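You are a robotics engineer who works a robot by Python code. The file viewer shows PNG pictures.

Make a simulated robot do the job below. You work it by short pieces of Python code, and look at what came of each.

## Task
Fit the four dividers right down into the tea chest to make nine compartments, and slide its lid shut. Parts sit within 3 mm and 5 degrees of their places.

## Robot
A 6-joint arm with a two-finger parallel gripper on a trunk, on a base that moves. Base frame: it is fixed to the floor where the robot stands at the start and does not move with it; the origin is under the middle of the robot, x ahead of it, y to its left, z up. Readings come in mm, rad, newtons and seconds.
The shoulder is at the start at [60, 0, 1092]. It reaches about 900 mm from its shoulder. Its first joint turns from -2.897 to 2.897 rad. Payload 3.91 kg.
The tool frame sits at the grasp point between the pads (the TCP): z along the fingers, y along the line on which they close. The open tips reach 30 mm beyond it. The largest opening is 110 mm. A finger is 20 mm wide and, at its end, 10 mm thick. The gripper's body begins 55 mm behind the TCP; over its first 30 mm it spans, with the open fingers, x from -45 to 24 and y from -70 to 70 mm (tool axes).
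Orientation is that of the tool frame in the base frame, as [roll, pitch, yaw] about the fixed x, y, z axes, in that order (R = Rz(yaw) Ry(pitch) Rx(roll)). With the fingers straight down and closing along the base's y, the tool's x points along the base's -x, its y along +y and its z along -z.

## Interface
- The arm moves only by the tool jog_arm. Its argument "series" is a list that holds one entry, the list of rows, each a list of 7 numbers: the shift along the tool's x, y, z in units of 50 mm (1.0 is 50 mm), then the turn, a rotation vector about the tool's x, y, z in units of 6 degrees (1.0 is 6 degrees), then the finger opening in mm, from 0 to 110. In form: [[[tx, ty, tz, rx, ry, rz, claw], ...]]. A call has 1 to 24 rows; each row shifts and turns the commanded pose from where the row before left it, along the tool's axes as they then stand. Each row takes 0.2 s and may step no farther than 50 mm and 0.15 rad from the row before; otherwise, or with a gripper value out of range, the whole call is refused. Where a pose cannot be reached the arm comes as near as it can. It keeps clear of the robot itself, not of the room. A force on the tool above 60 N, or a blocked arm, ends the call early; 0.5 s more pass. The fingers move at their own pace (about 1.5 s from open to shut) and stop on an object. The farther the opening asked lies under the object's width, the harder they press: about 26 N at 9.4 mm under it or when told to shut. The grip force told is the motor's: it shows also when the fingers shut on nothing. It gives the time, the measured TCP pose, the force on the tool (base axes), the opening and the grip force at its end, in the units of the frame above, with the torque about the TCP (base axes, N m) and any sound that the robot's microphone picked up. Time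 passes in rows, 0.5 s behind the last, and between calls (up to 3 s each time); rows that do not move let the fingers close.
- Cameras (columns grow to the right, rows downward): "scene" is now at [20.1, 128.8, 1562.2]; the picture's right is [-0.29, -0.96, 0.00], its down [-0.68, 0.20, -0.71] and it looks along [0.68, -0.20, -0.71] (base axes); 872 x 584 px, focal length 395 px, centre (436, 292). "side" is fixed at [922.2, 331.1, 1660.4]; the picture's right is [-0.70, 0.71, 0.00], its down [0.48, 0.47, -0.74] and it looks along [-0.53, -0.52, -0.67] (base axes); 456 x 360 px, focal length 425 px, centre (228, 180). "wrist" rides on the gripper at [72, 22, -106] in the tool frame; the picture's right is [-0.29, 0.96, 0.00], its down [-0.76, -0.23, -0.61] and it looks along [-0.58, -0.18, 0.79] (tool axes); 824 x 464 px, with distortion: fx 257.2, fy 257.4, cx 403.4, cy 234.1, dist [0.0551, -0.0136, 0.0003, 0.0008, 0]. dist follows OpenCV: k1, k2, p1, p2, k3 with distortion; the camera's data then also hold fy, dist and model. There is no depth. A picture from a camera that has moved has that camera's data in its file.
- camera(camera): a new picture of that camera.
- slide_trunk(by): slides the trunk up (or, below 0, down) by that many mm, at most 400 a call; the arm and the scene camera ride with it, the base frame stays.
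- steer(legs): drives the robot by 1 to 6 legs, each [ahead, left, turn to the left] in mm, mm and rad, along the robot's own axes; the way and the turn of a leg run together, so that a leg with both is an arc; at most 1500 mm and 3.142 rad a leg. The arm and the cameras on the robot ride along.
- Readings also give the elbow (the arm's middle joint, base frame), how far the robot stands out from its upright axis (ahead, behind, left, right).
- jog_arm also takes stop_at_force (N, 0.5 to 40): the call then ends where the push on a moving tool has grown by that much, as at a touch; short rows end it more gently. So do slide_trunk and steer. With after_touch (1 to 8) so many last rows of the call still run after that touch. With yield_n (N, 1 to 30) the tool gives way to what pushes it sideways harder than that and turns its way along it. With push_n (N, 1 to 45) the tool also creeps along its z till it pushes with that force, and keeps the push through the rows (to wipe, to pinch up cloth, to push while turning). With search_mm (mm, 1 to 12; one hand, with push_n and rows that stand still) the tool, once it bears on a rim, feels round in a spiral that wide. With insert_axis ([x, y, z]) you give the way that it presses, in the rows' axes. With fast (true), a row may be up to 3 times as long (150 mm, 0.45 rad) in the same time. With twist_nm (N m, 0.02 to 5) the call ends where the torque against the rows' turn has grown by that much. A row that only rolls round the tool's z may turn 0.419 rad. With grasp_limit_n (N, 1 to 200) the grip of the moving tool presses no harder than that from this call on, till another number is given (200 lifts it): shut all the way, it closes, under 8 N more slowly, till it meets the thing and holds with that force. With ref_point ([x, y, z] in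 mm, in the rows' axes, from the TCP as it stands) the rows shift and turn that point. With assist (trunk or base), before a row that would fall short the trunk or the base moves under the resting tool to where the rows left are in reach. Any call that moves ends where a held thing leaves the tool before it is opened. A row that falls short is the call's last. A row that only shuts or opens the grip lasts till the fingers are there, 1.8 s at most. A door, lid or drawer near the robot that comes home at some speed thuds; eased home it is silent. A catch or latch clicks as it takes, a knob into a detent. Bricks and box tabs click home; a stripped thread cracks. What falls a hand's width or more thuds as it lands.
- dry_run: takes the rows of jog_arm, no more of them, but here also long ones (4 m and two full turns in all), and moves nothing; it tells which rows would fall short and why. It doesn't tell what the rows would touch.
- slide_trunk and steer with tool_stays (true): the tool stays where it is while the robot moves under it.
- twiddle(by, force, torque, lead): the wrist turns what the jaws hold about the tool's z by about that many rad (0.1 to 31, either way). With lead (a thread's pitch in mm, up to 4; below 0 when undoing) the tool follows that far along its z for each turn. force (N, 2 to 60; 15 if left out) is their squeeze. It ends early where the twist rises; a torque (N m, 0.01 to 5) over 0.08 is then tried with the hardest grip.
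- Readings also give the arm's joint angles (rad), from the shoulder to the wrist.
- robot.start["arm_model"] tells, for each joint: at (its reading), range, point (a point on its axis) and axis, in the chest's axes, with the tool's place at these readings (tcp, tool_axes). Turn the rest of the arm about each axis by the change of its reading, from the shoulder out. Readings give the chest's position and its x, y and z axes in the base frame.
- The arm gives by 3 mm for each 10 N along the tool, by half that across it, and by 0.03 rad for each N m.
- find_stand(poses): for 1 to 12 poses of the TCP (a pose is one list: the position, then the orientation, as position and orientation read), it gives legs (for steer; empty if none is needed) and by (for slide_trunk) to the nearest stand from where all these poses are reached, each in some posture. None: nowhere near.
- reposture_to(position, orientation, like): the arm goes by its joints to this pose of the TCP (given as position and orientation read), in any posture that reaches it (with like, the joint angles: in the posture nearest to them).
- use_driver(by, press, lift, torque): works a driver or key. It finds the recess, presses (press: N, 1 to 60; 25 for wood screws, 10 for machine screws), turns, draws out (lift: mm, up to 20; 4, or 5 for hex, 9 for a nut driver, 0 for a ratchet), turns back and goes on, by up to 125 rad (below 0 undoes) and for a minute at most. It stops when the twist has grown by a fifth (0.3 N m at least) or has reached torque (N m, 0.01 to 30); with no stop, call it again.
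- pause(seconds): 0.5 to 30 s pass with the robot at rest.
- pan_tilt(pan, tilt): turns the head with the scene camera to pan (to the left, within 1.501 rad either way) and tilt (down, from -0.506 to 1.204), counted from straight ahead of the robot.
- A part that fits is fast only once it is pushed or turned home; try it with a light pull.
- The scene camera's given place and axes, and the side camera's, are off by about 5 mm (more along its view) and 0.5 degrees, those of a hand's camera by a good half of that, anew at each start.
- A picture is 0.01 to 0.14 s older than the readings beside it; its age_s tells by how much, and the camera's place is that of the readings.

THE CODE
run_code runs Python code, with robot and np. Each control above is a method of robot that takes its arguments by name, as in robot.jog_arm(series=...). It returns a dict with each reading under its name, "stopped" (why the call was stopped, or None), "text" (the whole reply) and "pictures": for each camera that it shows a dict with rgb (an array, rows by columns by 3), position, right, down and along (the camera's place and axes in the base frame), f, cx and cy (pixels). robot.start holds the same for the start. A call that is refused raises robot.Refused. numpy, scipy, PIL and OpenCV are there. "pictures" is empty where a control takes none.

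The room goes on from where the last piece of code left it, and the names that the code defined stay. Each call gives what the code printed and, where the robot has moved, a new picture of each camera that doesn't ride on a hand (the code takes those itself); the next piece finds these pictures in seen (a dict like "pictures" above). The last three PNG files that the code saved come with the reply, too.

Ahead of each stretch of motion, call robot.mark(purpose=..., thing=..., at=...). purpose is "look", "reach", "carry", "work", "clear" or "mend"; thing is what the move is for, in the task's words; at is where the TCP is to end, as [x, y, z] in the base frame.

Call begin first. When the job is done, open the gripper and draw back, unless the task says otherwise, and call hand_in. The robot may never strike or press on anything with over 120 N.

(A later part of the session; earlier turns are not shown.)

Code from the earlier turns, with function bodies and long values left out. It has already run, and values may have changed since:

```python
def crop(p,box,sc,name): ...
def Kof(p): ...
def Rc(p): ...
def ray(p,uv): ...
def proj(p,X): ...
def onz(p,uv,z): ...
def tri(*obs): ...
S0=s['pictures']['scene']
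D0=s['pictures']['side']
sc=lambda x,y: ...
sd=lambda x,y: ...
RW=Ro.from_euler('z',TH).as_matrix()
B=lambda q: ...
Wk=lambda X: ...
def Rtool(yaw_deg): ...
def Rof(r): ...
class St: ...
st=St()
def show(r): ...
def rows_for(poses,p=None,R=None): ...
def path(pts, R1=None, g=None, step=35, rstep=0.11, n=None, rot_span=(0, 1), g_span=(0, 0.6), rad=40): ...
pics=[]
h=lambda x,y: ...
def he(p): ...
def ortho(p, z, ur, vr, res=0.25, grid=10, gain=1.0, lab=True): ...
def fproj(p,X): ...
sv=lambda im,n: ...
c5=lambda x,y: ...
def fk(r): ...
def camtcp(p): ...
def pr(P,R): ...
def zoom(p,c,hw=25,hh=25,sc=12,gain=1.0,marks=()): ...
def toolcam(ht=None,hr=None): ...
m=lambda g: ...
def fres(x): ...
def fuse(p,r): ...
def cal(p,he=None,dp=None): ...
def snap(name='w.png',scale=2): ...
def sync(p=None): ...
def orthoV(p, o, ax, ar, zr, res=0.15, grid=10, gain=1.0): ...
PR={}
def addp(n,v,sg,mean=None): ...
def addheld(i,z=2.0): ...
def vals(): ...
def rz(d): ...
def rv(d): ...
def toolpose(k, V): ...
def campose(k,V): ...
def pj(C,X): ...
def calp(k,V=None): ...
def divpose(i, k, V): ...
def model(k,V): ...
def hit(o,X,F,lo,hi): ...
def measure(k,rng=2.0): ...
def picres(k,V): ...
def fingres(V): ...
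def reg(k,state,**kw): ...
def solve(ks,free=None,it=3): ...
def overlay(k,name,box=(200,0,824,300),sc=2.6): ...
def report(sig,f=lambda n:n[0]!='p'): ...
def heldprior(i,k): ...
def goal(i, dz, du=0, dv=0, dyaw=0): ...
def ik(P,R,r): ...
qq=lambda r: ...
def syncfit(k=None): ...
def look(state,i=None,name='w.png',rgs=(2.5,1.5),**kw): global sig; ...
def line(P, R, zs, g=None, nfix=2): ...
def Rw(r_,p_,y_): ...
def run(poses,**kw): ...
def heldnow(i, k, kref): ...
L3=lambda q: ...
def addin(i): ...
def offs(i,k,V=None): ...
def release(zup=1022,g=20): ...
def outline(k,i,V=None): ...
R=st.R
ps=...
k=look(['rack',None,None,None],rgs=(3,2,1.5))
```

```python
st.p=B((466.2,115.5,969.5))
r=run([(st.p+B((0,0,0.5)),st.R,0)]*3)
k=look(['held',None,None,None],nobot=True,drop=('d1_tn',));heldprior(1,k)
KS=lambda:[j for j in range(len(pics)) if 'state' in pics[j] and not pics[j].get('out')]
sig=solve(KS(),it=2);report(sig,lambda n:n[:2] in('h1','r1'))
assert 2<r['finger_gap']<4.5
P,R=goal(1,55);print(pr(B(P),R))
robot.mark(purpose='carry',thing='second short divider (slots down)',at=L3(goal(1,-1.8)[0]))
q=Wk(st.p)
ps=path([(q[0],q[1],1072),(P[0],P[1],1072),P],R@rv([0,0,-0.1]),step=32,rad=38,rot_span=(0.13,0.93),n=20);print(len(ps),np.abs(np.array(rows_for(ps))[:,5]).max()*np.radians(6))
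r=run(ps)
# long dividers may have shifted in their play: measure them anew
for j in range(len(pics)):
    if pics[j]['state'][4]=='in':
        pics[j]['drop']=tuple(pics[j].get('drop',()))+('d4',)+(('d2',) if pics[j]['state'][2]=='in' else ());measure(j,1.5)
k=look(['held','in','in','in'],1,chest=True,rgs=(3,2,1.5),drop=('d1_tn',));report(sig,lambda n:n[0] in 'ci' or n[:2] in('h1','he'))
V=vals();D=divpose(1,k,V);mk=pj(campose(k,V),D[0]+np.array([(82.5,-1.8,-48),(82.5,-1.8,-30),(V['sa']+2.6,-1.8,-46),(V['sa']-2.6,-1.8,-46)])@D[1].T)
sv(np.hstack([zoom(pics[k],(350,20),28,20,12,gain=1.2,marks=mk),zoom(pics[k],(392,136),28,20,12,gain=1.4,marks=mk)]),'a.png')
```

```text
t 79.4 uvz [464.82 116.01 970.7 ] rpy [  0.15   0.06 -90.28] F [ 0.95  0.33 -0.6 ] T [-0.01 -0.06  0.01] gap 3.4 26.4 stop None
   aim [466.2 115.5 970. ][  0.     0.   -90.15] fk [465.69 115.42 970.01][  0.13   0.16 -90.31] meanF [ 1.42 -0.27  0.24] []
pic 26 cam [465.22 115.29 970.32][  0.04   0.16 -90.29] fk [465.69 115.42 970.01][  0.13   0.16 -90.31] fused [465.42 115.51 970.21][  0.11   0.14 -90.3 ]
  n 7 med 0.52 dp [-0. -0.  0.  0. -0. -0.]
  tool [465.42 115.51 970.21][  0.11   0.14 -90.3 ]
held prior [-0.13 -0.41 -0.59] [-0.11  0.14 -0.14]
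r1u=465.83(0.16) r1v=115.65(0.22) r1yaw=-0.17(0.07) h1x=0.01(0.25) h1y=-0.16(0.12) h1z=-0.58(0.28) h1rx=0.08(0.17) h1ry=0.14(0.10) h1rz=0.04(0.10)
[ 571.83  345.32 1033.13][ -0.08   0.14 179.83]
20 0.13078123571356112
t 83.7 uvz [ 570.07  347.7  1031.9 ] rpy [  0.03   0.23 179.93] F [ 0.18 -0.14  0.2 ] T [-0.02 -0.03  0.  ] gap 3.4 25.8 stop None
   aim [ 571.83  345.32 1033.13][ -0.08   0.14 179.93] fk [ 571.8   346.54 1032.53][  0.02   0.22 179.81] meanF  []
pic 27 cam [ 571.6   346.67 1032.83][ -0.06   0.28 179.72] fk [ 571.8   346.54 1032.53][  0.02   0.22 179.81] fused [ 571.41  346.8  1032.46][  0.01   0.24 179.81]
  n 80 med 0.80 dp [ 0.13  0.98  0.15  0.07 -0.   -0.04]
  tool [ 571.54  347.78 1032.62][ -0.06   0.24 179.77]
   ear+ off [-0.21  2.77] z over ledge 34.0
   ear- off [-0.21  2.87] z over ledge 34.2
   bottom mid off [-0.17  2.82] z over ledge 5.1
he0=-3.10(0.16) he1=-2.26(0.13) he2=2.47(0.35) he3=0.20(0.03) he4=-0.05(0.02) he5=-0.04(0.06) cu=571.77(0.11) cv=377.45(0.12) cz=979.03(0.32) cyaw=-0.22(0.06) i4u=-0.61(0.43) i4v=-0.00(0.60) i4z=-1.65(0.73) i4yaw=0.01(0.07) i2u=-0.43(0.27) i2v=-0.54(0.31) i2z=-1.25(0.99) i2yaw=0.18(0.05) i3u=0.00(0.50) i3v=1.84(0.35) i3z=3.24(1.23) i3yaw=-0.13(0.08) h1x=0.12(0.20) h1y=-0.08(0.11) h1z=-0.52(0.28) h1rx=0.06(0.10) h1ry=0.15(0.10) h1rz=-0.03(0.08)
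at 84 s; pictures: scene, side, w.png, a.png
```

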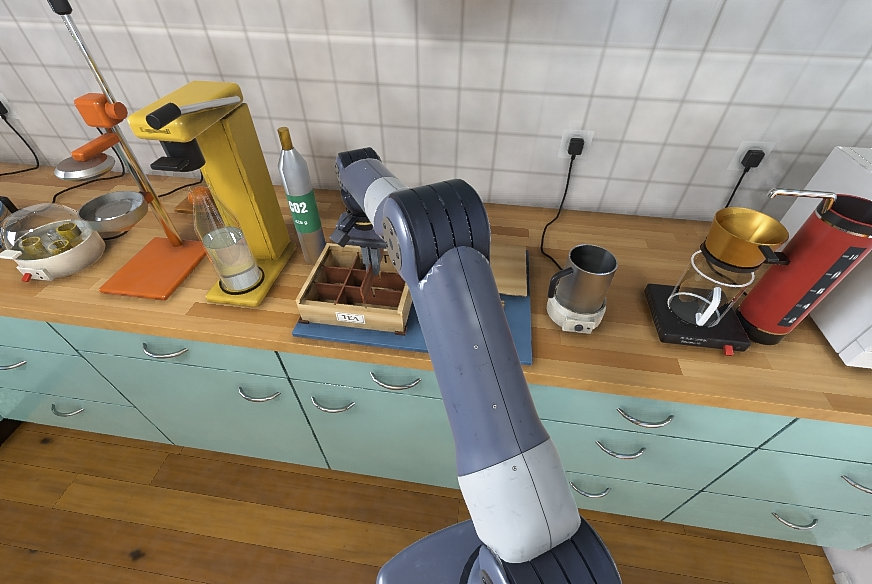

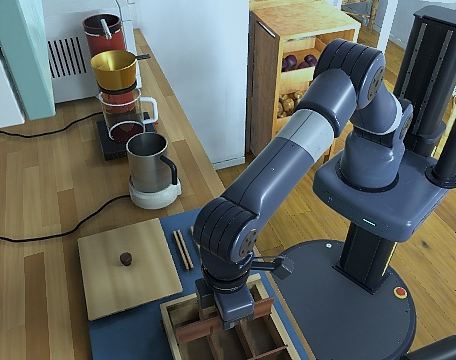

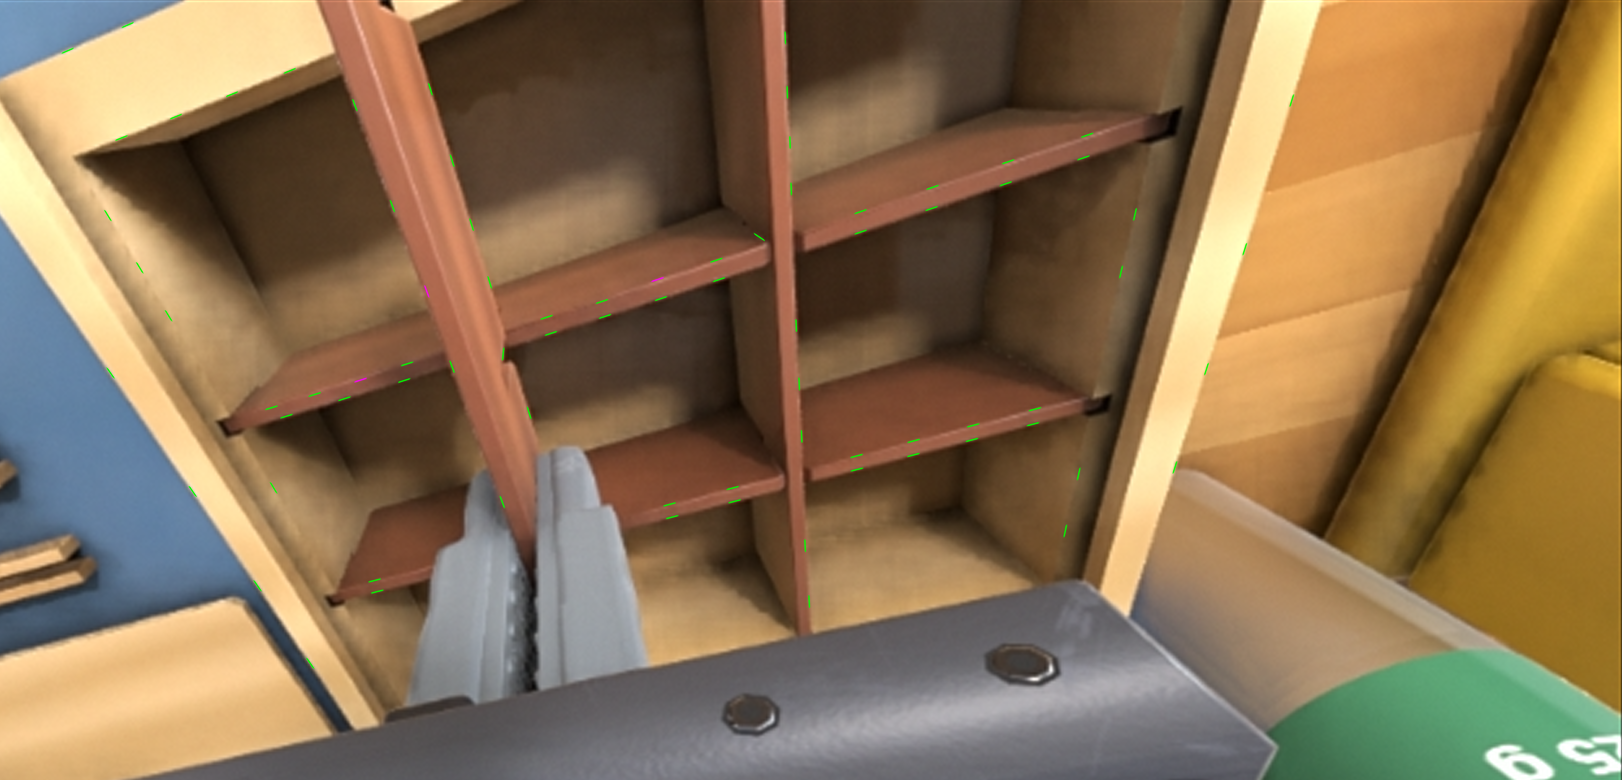

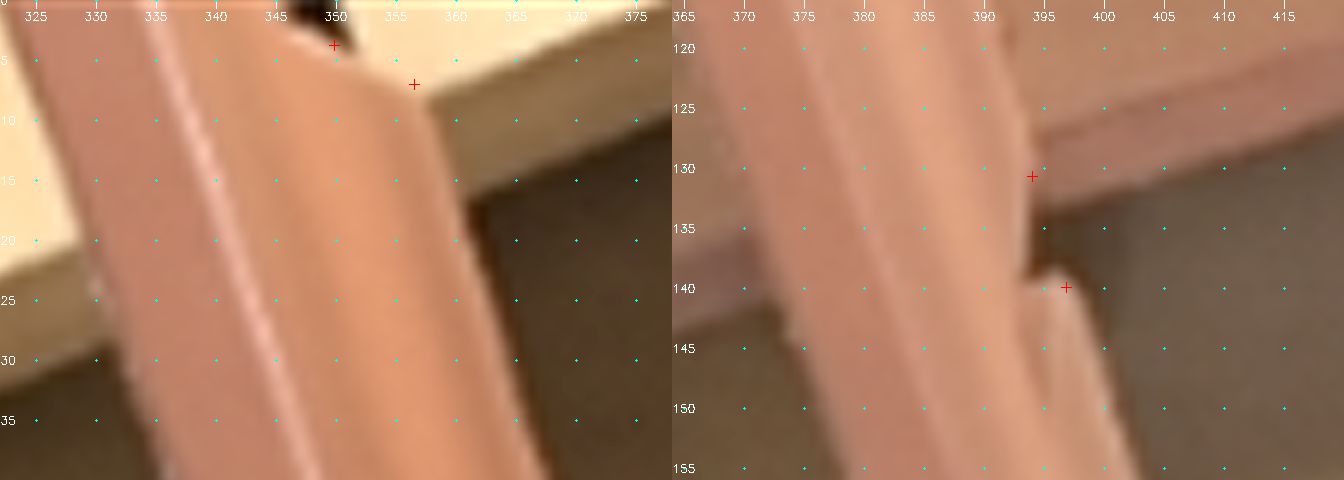

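```python
def loosen(k,s1=2.0,yaw=.4):
    for j,x in((0,s1),(1,s1),(5,yaw)): PR['p%d_%d'%(k,j)][2]=x
loosen(27)
for i in(2,3,4): addp('i%dz'%i,-1.8,.4)
addp('i3v',-.3,.6);addp('i3yaw',0,.3)
pics[27]['drop']=('d1_tn','d2_s','d4_s','d3_s')
for rg in(2.5,2,1.5):
    measure(27,rg);sig=solve(KS(),it=2)
report(sig);V=vals();print(np.array([V['p27_%d'%j] for j in range(6)]));offs(1,27);overlay(27,'w.png')
print([(m[0],round(float(x*m[5]),2)) for m,x in zip(pics[27]['meas'],picres(27,vals()))])
```

```text
he0=-3.36(0.18) he1=-2.38(0.13) he2=3.00(0.38) he3=0.21(0.03) he4=-0.05(0.02) he5=-0.05(0.06) fg=0.50(0.15) bias=0.04(0.01) cu=571.92(0.12) cv=377.68(0.14) cz=978.61(0.35) cyaw=-0.22(0.06) A=82.75(0.12) Bh=97.62(0.14) sa=27.54(0.05) sb=32.54(0.05) tw=12.96(0.03) ht=10.81(0.04) lp=4.01(0.07) nw=4.80(0.03) nd=4.00(1.00) nh=20.04(3.00) H=49.61(0.67) th=3.51(0.02) sw=5.34(0.06) Ll=100.88(0.20) Ls=86.11(0.14) zr=970.97(0.39) sd=23.95(1.50) r1u=465.87(0.16) r1v=115.50(0.22) r1yaw=-0.18(0.07) r2u=505.96(0.14) r2v=115.29(0.20) r2yaw=-0.23(0.07) r3u=545.63(0.14) r3v=114.98(0.21) r3yaw=-0.22(0.07) r4u=585.56(0.16) r4v=115.09(0.24) r4yaw=-0.20(0.07) h4x=0.30(0.14) h4y=-0.17(0.10) h4z=0.65(0.27) h4rx=-0.12(0.10) h4ry=0.28(0.10) h4rz=0.04(0.07) i4u=-0.44(0.24) i4v=-0.00(0.60) i4z=-1.85(0.36) i4yaw=0.02(0.09) h2x=0.59(0.15) h2y=-0.28(0.11) h2z=1.74(0.28) h2rx=-0.20(0.10) h2ry=0.01(0.10) h2rz=-0.03(0.08) i2u=-0.22(0.15) i2v=-0.00(0.60) i2z=-1.78(0.39) i2yaw=0.17(0.07) h3x=1.13(0.13) h3y=-0.12(0.11) h3z=0.82(0.28) h3rx=0.20(0.10) h3ry=-0.11(0.10) h3rz=0.02(0.08) i3u=0.00(0.50) i3v=-0.09(0.13) i3z=-1.76(0.39) i3yaw=-0.06(0.07) h1x=0.12(0.20) h1y=-0.10(0.11) h1z=-0.52(0.28) h1rx=0.10(0.10) h1ry=0.15(0.10) h1rz=0.01(0.08)
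[ 0.12  1.52  0.18  0.01  0.   -0.08]
   ear+ off [-0.36  3.12] z over ledge 34.4
   ear- off [-0.36  2.96] z over ledge 34.7
   bottom mid off [-0.32  2.99] z over ledge 5.6
[('c_fi0', -0.01), ('c_fi0', -0.05), ('c_fi0', -0.08), ('c_fi0', -0.12), ('c_ri0', -0.07), ('c_ri0', -0.05), ('c_ri0', -0.15), ('c_ri1', 0.05), ('c_li1', -0.23), ('c_li1', -0.5), ('c_li2', 0.63), ('c_li2', 0.32), ('c_fo', 0.12), ('c_fo', 0.06), ('c_fo', 0.02), ('c_ro', 0.11), ('c_ro', 0.05), ('c_ro', 0.01), ('c_ro', -0.04), ('c_lo', 0.11), ('c_lo', -0.0), ('c_lo', -0.03), ('c_lo', -0.16), ('d1_tf1', -0.48), ('d1_bn1', 0.03), ('d1_tf2', -0.27), ('d1_tf2', -1.08), ('d1_tf2', 0.14), ('d1_tf2', -0.55), ('d1_bn2', -0.17), ('d1_bn2', 0.03), ('d1_bn2', 0.02), ('d1_bn2', 0.02), ('d1_s11', 0.04), ('d2_tf0', 0.23), ('d2_tf0', 0.21), ('d2_tf0', 0.14), ('d2_tf0', 0.06), ('d2_tn0', -0.03), ('d2_tn0', -0.14), ('d2_tn0', -0.24), ('d2_tn0', -0.32), ('d2_tf1', 0.19), ('d2_tf1', 0.13), ('d2_tf1', -0.05), ('d2_tf1', -0.21), ('d2_tn1', -0.47), ('d2_tn1', -0.61), ('d2_tn1', 0.59), ('d2_tn1', -0.29), ('d2_tf2', 0.0), ('d2_tf2', -0.14), ('d2_tf2', -0.25), ('d2_tn2', 0.29), ('d2_tn2', 0.85), ('d2_tn2', 0.85), ('d2_tn2', 0.8), ('d3_tf0', 0.37), ('d3_tf0', -0.64), ('d3_tn0', -0.14), ('d3_tn0', -0.09), ('d3_tf1', -0.07), ('d3_tf1', 0.0), ('d3_tf1', 0.08), ('d3_tn1', 0.14), ('d3_tn1', 0.04), ('d3_tn1', 0.07), ('d3_tf2', -0.07), ('d3_tf2', -0.26), ('d3_tf2', 0.03), ('d3_tf2', 0.08), ('d3_tn2', 0.05), ('d3_tn2', 0.02), ('d3_tn2', -0.0), ('d3_tn2', -0.05), ('d4_tf0', 0.23), ('d4_tf0', 0.24), ('d4_tf0', 0.22), ('d4_tf0', 0.22), ('d4_tn0', -0.25), ('d4_tn0', -0.25), ('d4_tn0', -0.25), ('d4_tn0', -0.19), ('d4_tf1', 0.36), ('d4_tf1', 0.28), ('d4_tn1', -0.3), ('d4_tn1', -0.3), ('d4_tf2', 0.15), ('d4_tn2', -0.2)]
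at 84 s; pictures: w.png
```

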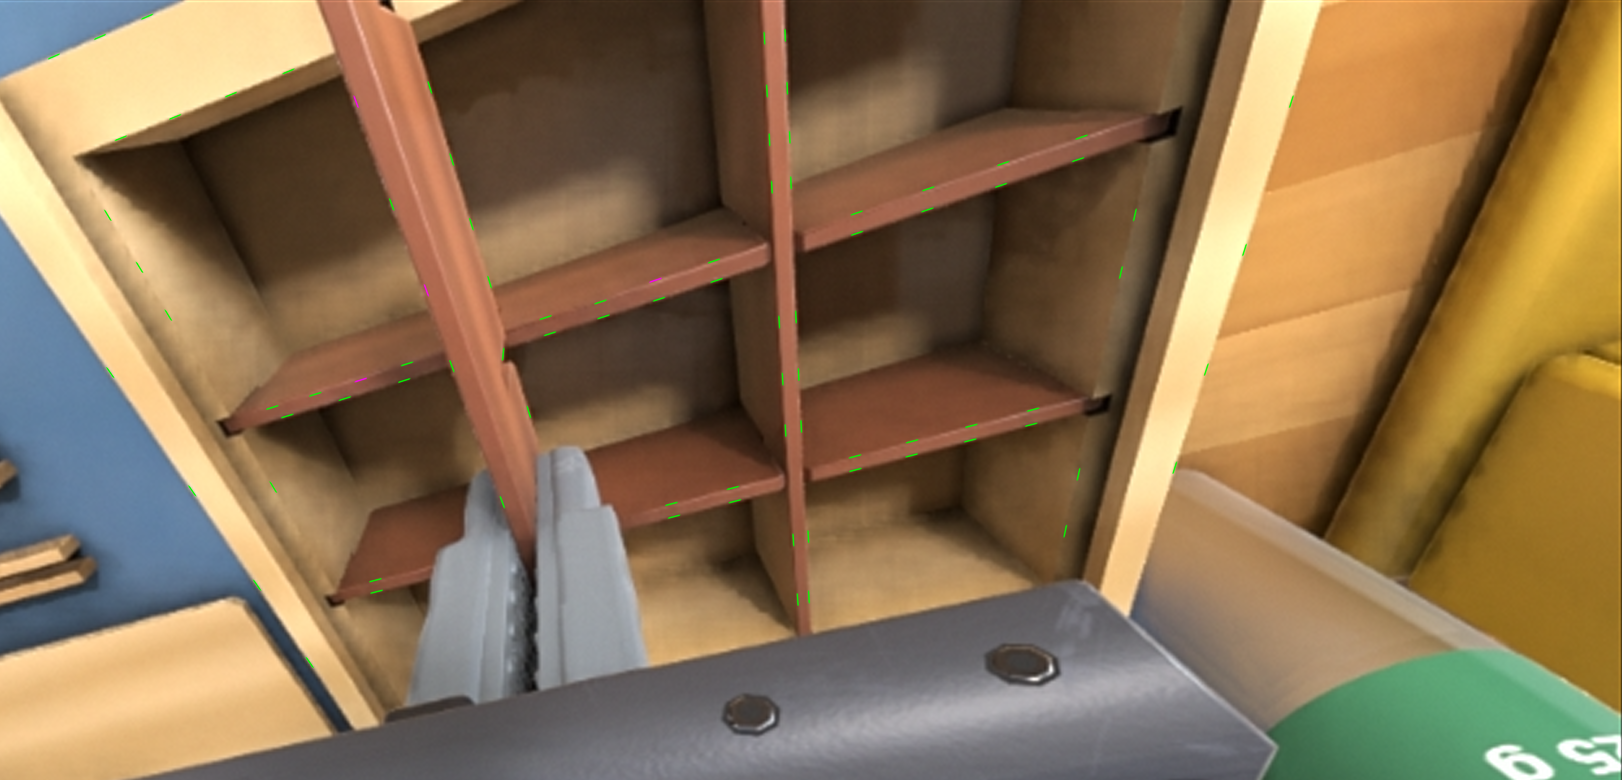

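```python
def look(state,i=None,name='w.png',rgs=(3,2,1.5),loose=True,**kw):
    global sig
    snap(name);k=len(pics)-1;reg(k,state,**kw)
    if loose:
        loosen(k);best=None
        for dv in(-1,0,1,2):
            for j in range(6): PR['p%d_%d'%(k,j)][0]=dv if j==1 else 0
            for rg in rgs:
                measure(k,rg);solve([k],free=lambda n:n[0]=='p',it=2)
            sc_=np.exp(-picres(k,vals())**2/3).sum()
            if best is None or sc_>best[0]: best=(sc_,[PR['p%d_%d'%(k,j)][0] for j in range(6)])
        for j in range(6): PR['p%d_%d'%(k,j)][0]=best[1][j]
        rgs=(1.5,)
    for rg in rgs:
        measure(k,rg);sig=solve(KS(),it=2)
    V=vals();r_=picres(k,V);print('  n',len(r_),'med %.2f'%np.median(np.abs(r_)),'dp',np.array([V['p%d_%d'%(k,j)] for j in range(6)]));P,R=toolpose(k,V);print('  tool',pr(B(P),RW@R))
    if i: offs(i,k)
    overlay(k,name);return k
P=Wk(st.p)+(0.2,-2.5,0)
r=run(line(P,st.R,[1032.3,1031.3,1030.6],nfix=2))
k=look(['held','in','in','in'],1,chest=True,drop=('d1_tn','d2_s','d4_s','d3_s'))
```

```text
t 84.6 uvz [ 573.11  344.26 1031.  ] rpy [ -0.03   0.23 179.93] F [ 0.63  0.07 -0.1 ] T [0.01 0.03 0.01] gap 3.4 26.0 stop None
   aim [ 572.03  342.82 1030.6 ][ -0.08   0.14 179.93] fk [ 573.28  343.91 1030.98][ -0.05   0.32 179.81] meanF  []
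pic 28 cam [ 573.18  344.48 1030.63][ -0.18   0.31 179.79] fk [ 573.28  343.91 1030.98][ -0.05   0.32 179.81] fused [ 573.23  344.09 1030.91][ -0.07   0.3  179.83]
  n 86 med 0.57 dp [-0.62  1.69  0.02 -0.01 -0.   -0.04]
  tool [ 572.6   345.78 1030.93][ -0.06   0.31 179.78]
   ear+ off [0.71 0.52] z over ledge 32.6
   ear- off [0.71 0.61] z over ledge 33.0
   bottom mid off [0.79 0.54] z over ledge 3.8
at 85 s; pictures: scene, side, w.png
```

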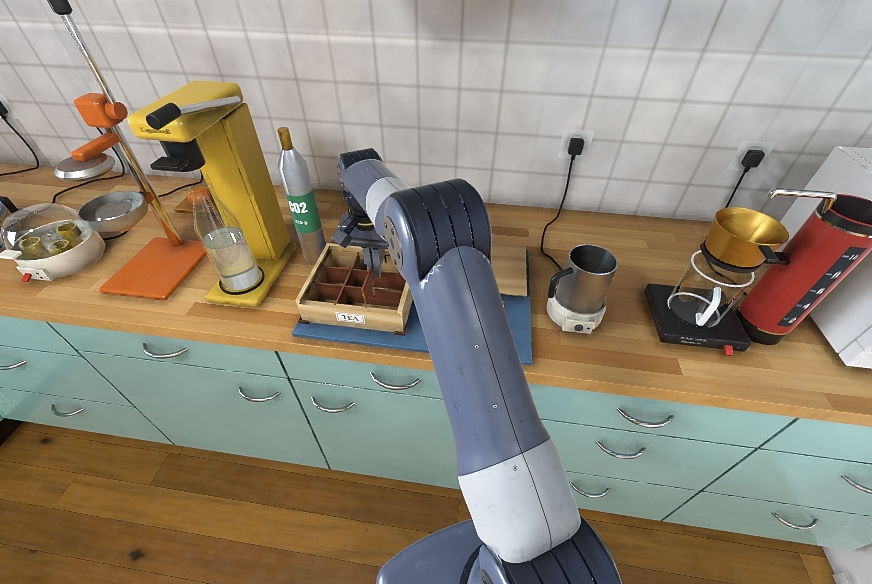

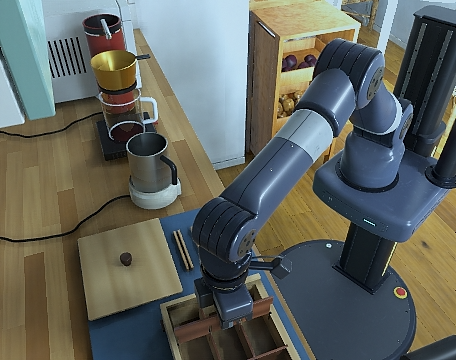

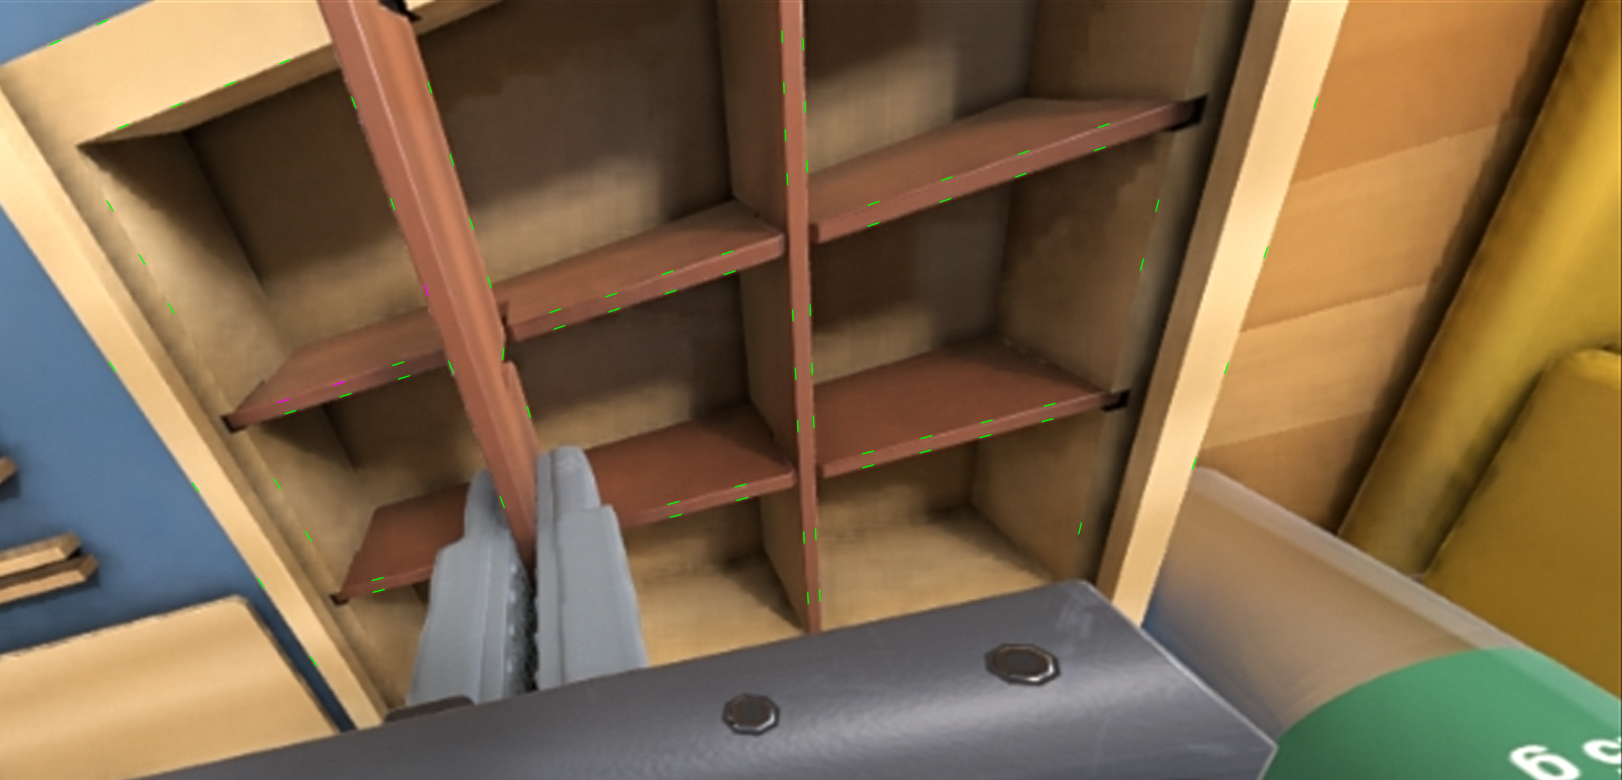

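```python
P=Wk(st.p)+(-0.5,-0.6,0)
zs=np.r_[1030,np.arange(1029.2,1022,-1.2),np.linspace(1020.5,1011,4),np.linspace(1009.2,1000.8,6)]
r=run(line(P,st.R,zs,nfix=1),stop_at_force=4.5)
k=look(['held','in','in','in'],1,chest=True,drop=('d1_tn','d2_s','d4_s','d3_s'))
```

```text
t 88.6 uvz [ 571.16  343.46 1000.8 ] rpy [ -0.03   0.23 179.93] F [-0.28 -0.35  0.2 ] T [-0.    0.01  0.  ] gap 3.4 25.5 stop None
   aim [ 571.53  342.22 1000.8 ][ -0.08   0.14 179.93] fk [ 572.25  341.85 1001.16][ -0.05   0.32 179.82] meanF  []
pic 29 cam [ 571.49  342.36 1000.91][ -0.11   0.28 179.76] fk [ 572.25  341.85 1001.16][ -0.05   0.32 179.82] fused [ 571.88  342.27 1001.04][ -0.06   0.29 179.83]
  n 85 med 0.55 dp [-0.34  1.45  0.05 -0.03  0.01 -0.03]
  tool [ 571.54  343.72 1001.09][ -0.03   0.29 179.8 ]
   ear+ off [-0.35 -1.57] z over ledge 2.7
   ear- off [-0.35 -1.43] z over ledge 3.1
   bottom mid off [-0.28 -1.55] z over ledge -26.1
at 89 s; pictures: scene, side, w.png
```

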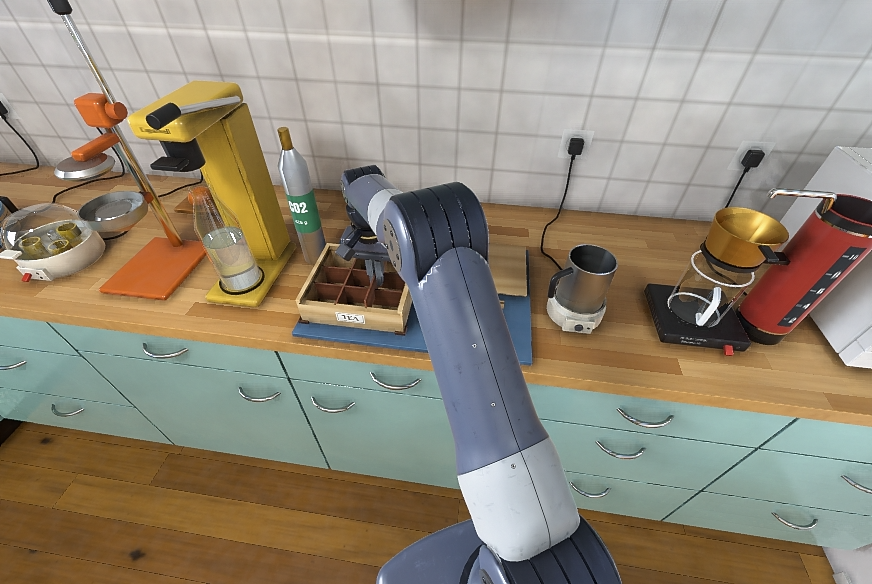

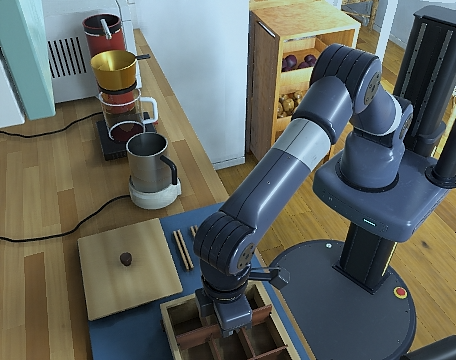

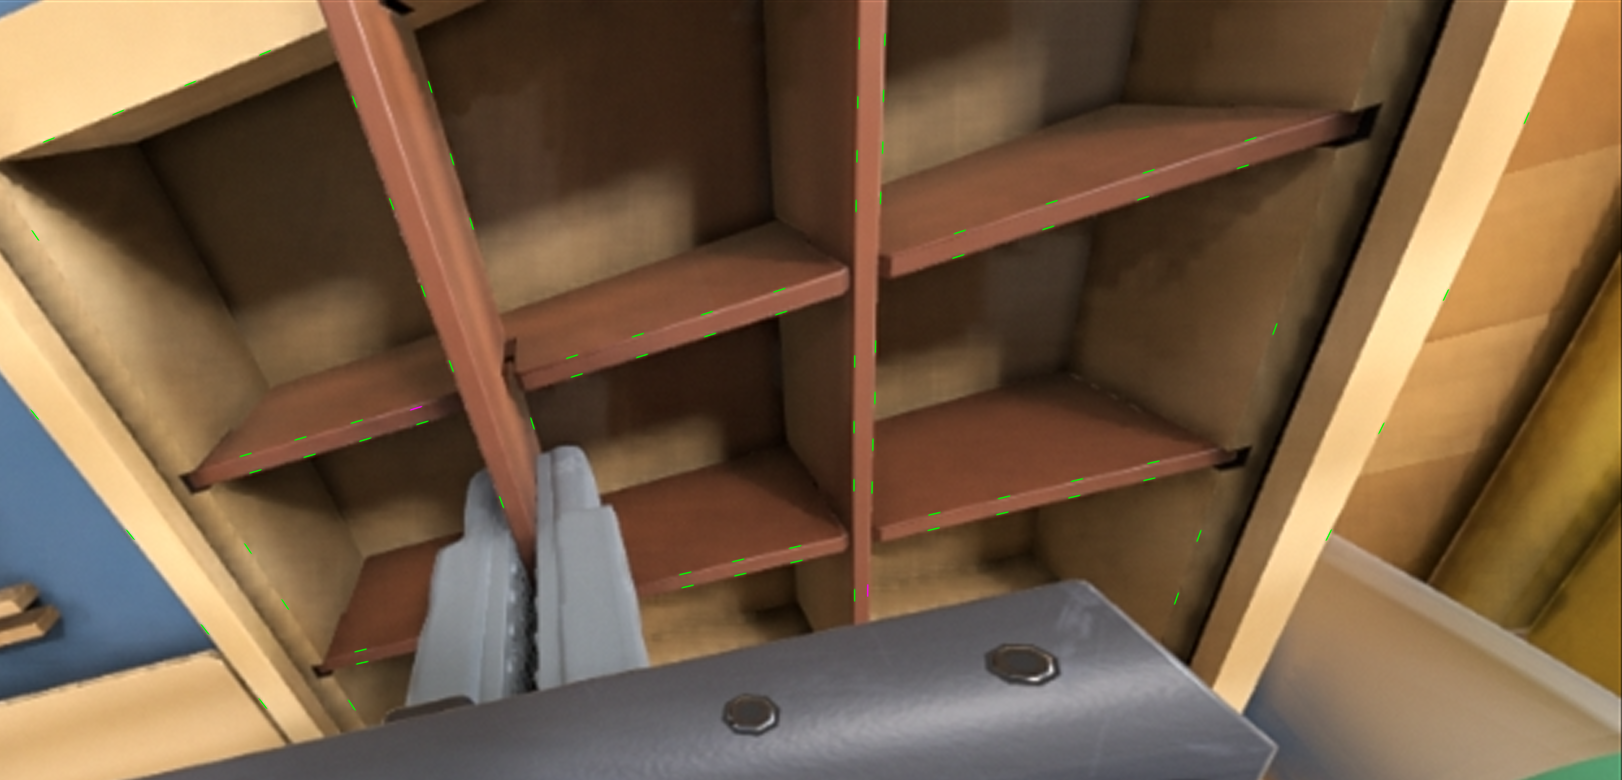

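```python
R=st.R
ps=[(B((571.55,v,z)),R,0) for v,z in [(342.9,1000.2),(343.15,999.4),(343.2,998.6),(343.25,997.9),(343.35,997.2),(343.45,996.5),(343.45,995.6)]]
ps+=[(B((571.55,343.3,z)),R,0) for z in np.r_[np.linspace(994,981,6),np.arange(979.5,973,-1.0)]]
r=run(ps,stop_at_force=6.5)
k=look(['held','in','in','in'],1,chest=True,drop=('d1_tn','d2_s','d4_s','d3_s'))
```

```text
t 92.7 uvz [571.33 344.76 976.1 ] rpy [ -0.03   0.17 179.93] F [1.   0.69 4.6 ] T [ 0.04  0.2  -0.03] gap 3.4 25.9 stop None
   aim [571.55 343.3  973.5 ][ -0.08   0.14 179.93] fk [572.03 343.47 976.51][ -0.11   0.22 179.9 ] meanF  []
pic 30 cam [571.8  344.69 976.81][ -0.23   0.15 179.84] fk [572.03 343.47 976.51][ -0.11   0.22 179.9 ] fused [571.84 343.97 976.49][ -0.12   0.19 179.9 ]
  n 83 med 0.54 dp [-0.39  1.11 -0.1  -0.08 -0.01 -0.09]
  tool [571.45 345.08 976.38][ -0.05   0.2  179.8 ]
   ear+ off [-0.47 -0.21] z over ledge -21.9
   ear- off [-0.47 -0.05] z over ledge -21.8
   bottom mid off [-0.45 -0.18] z over ledge -50.8
at 93 s; pictures: scene, side, w.png
```

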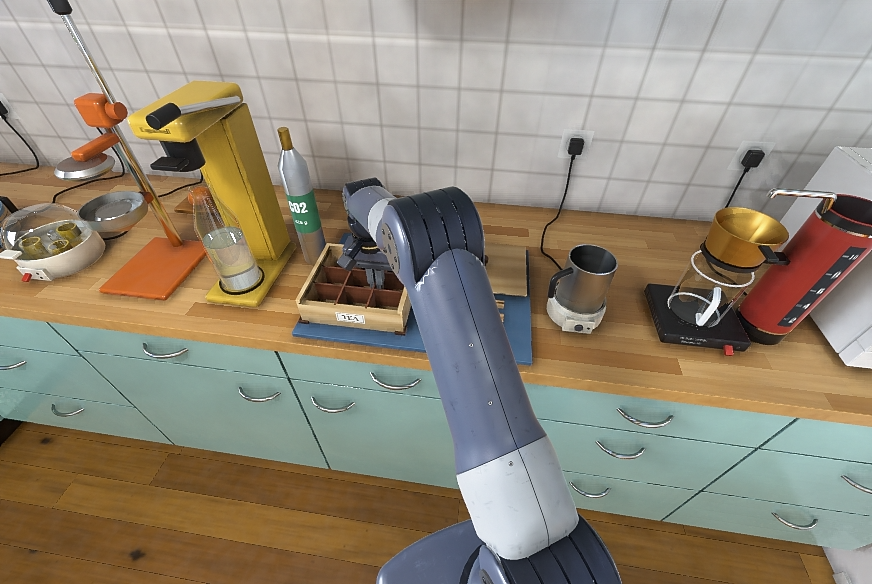

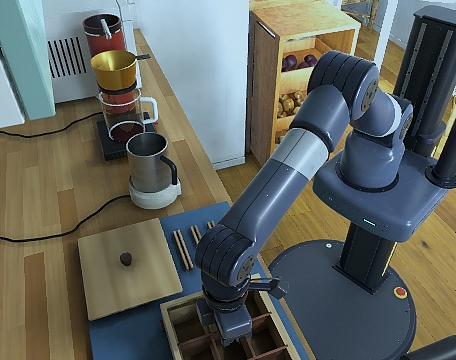

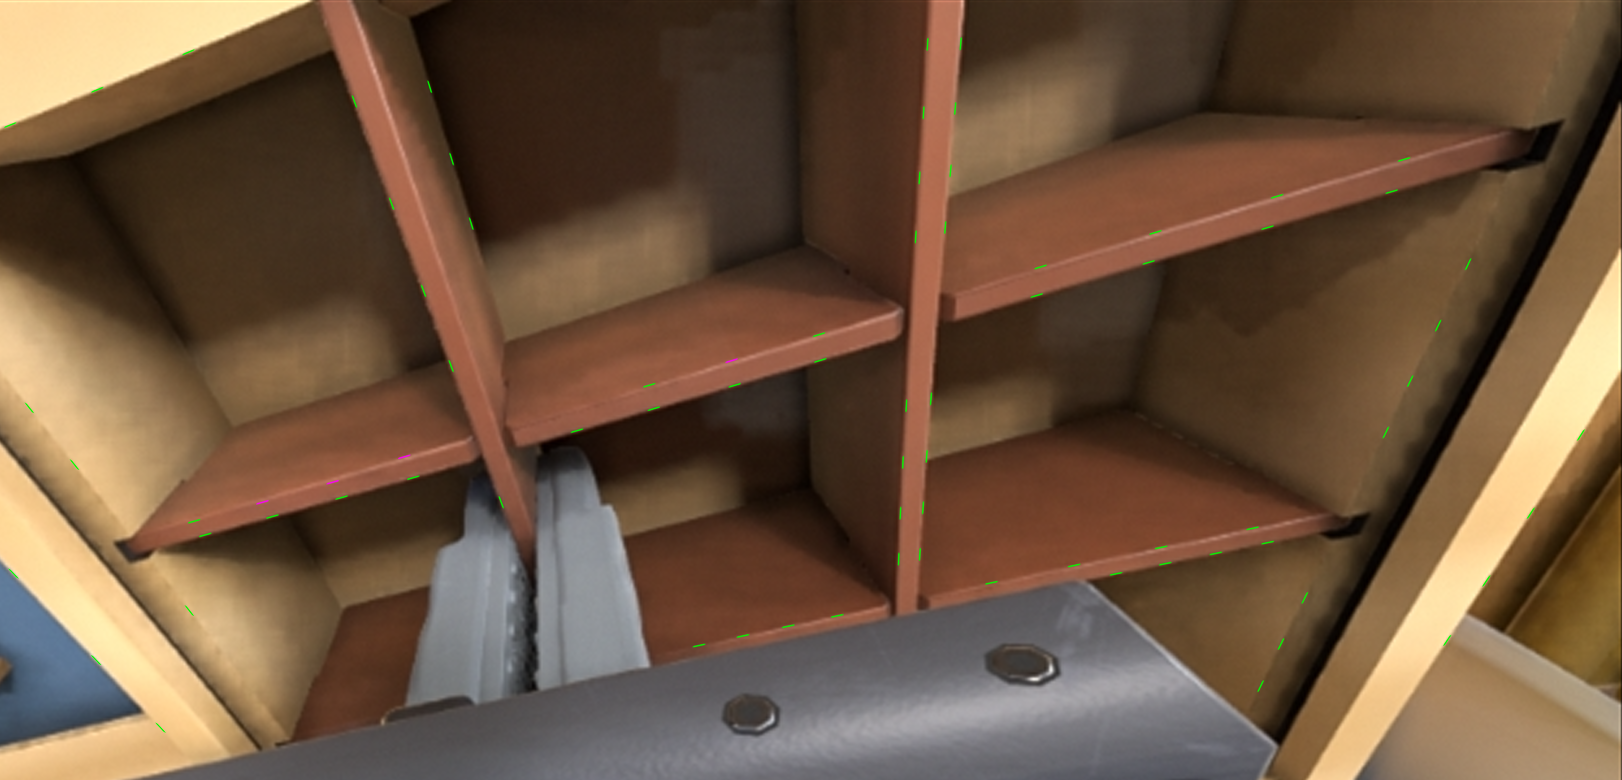

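```python
V=vals()
sv(np.hstack([ortho(calp(j),929,(600,810),(-5,235),res=.3,gain=1.1) for j in(0,1)]),'a.png')
sv(np.vstack([np.hstack([zoom(pics[2],(222,246),36,30,8,gain=1.4),zoom(pics[1],(283,176),36,30,8,gain=1.4),zoom(D0,(126,259),18,15,16,gain=1.4)]),np.hstack([zoom(S0,(300,302),18,15,16,gain=1.1),zoom(S0,(400,312),18,15,16,gain=1.1),zoom(D0,(254,280),18,15,16,gain=1.3)])]),'b.png')
sv(np.vstack([orthoV(calp(30),V['cv']+V['Bh']+V['lp'],0,(500,640),(965,1000),res=.1,grid=5,gain=1.6),orthoV(calp(27),V['cv']+V['Bh']+V['lp'],0,(500,640),(965,1000),res=.1,grid=5,gain=1.6),orthoV(calp(20),V['cv']-V['Bh']-V['lp'],0,(460,600),(965,1000),res=.1,grid=5,gain=1.),orthoV(calp(24),V['cv']-V['Bh']-V['lp'],0,(460,600),(965,1000),res=.1,grid=5,gain=1.)]),'c.png')
```

```text
at 93 s; pictures: a.png, b.png, c.png
```

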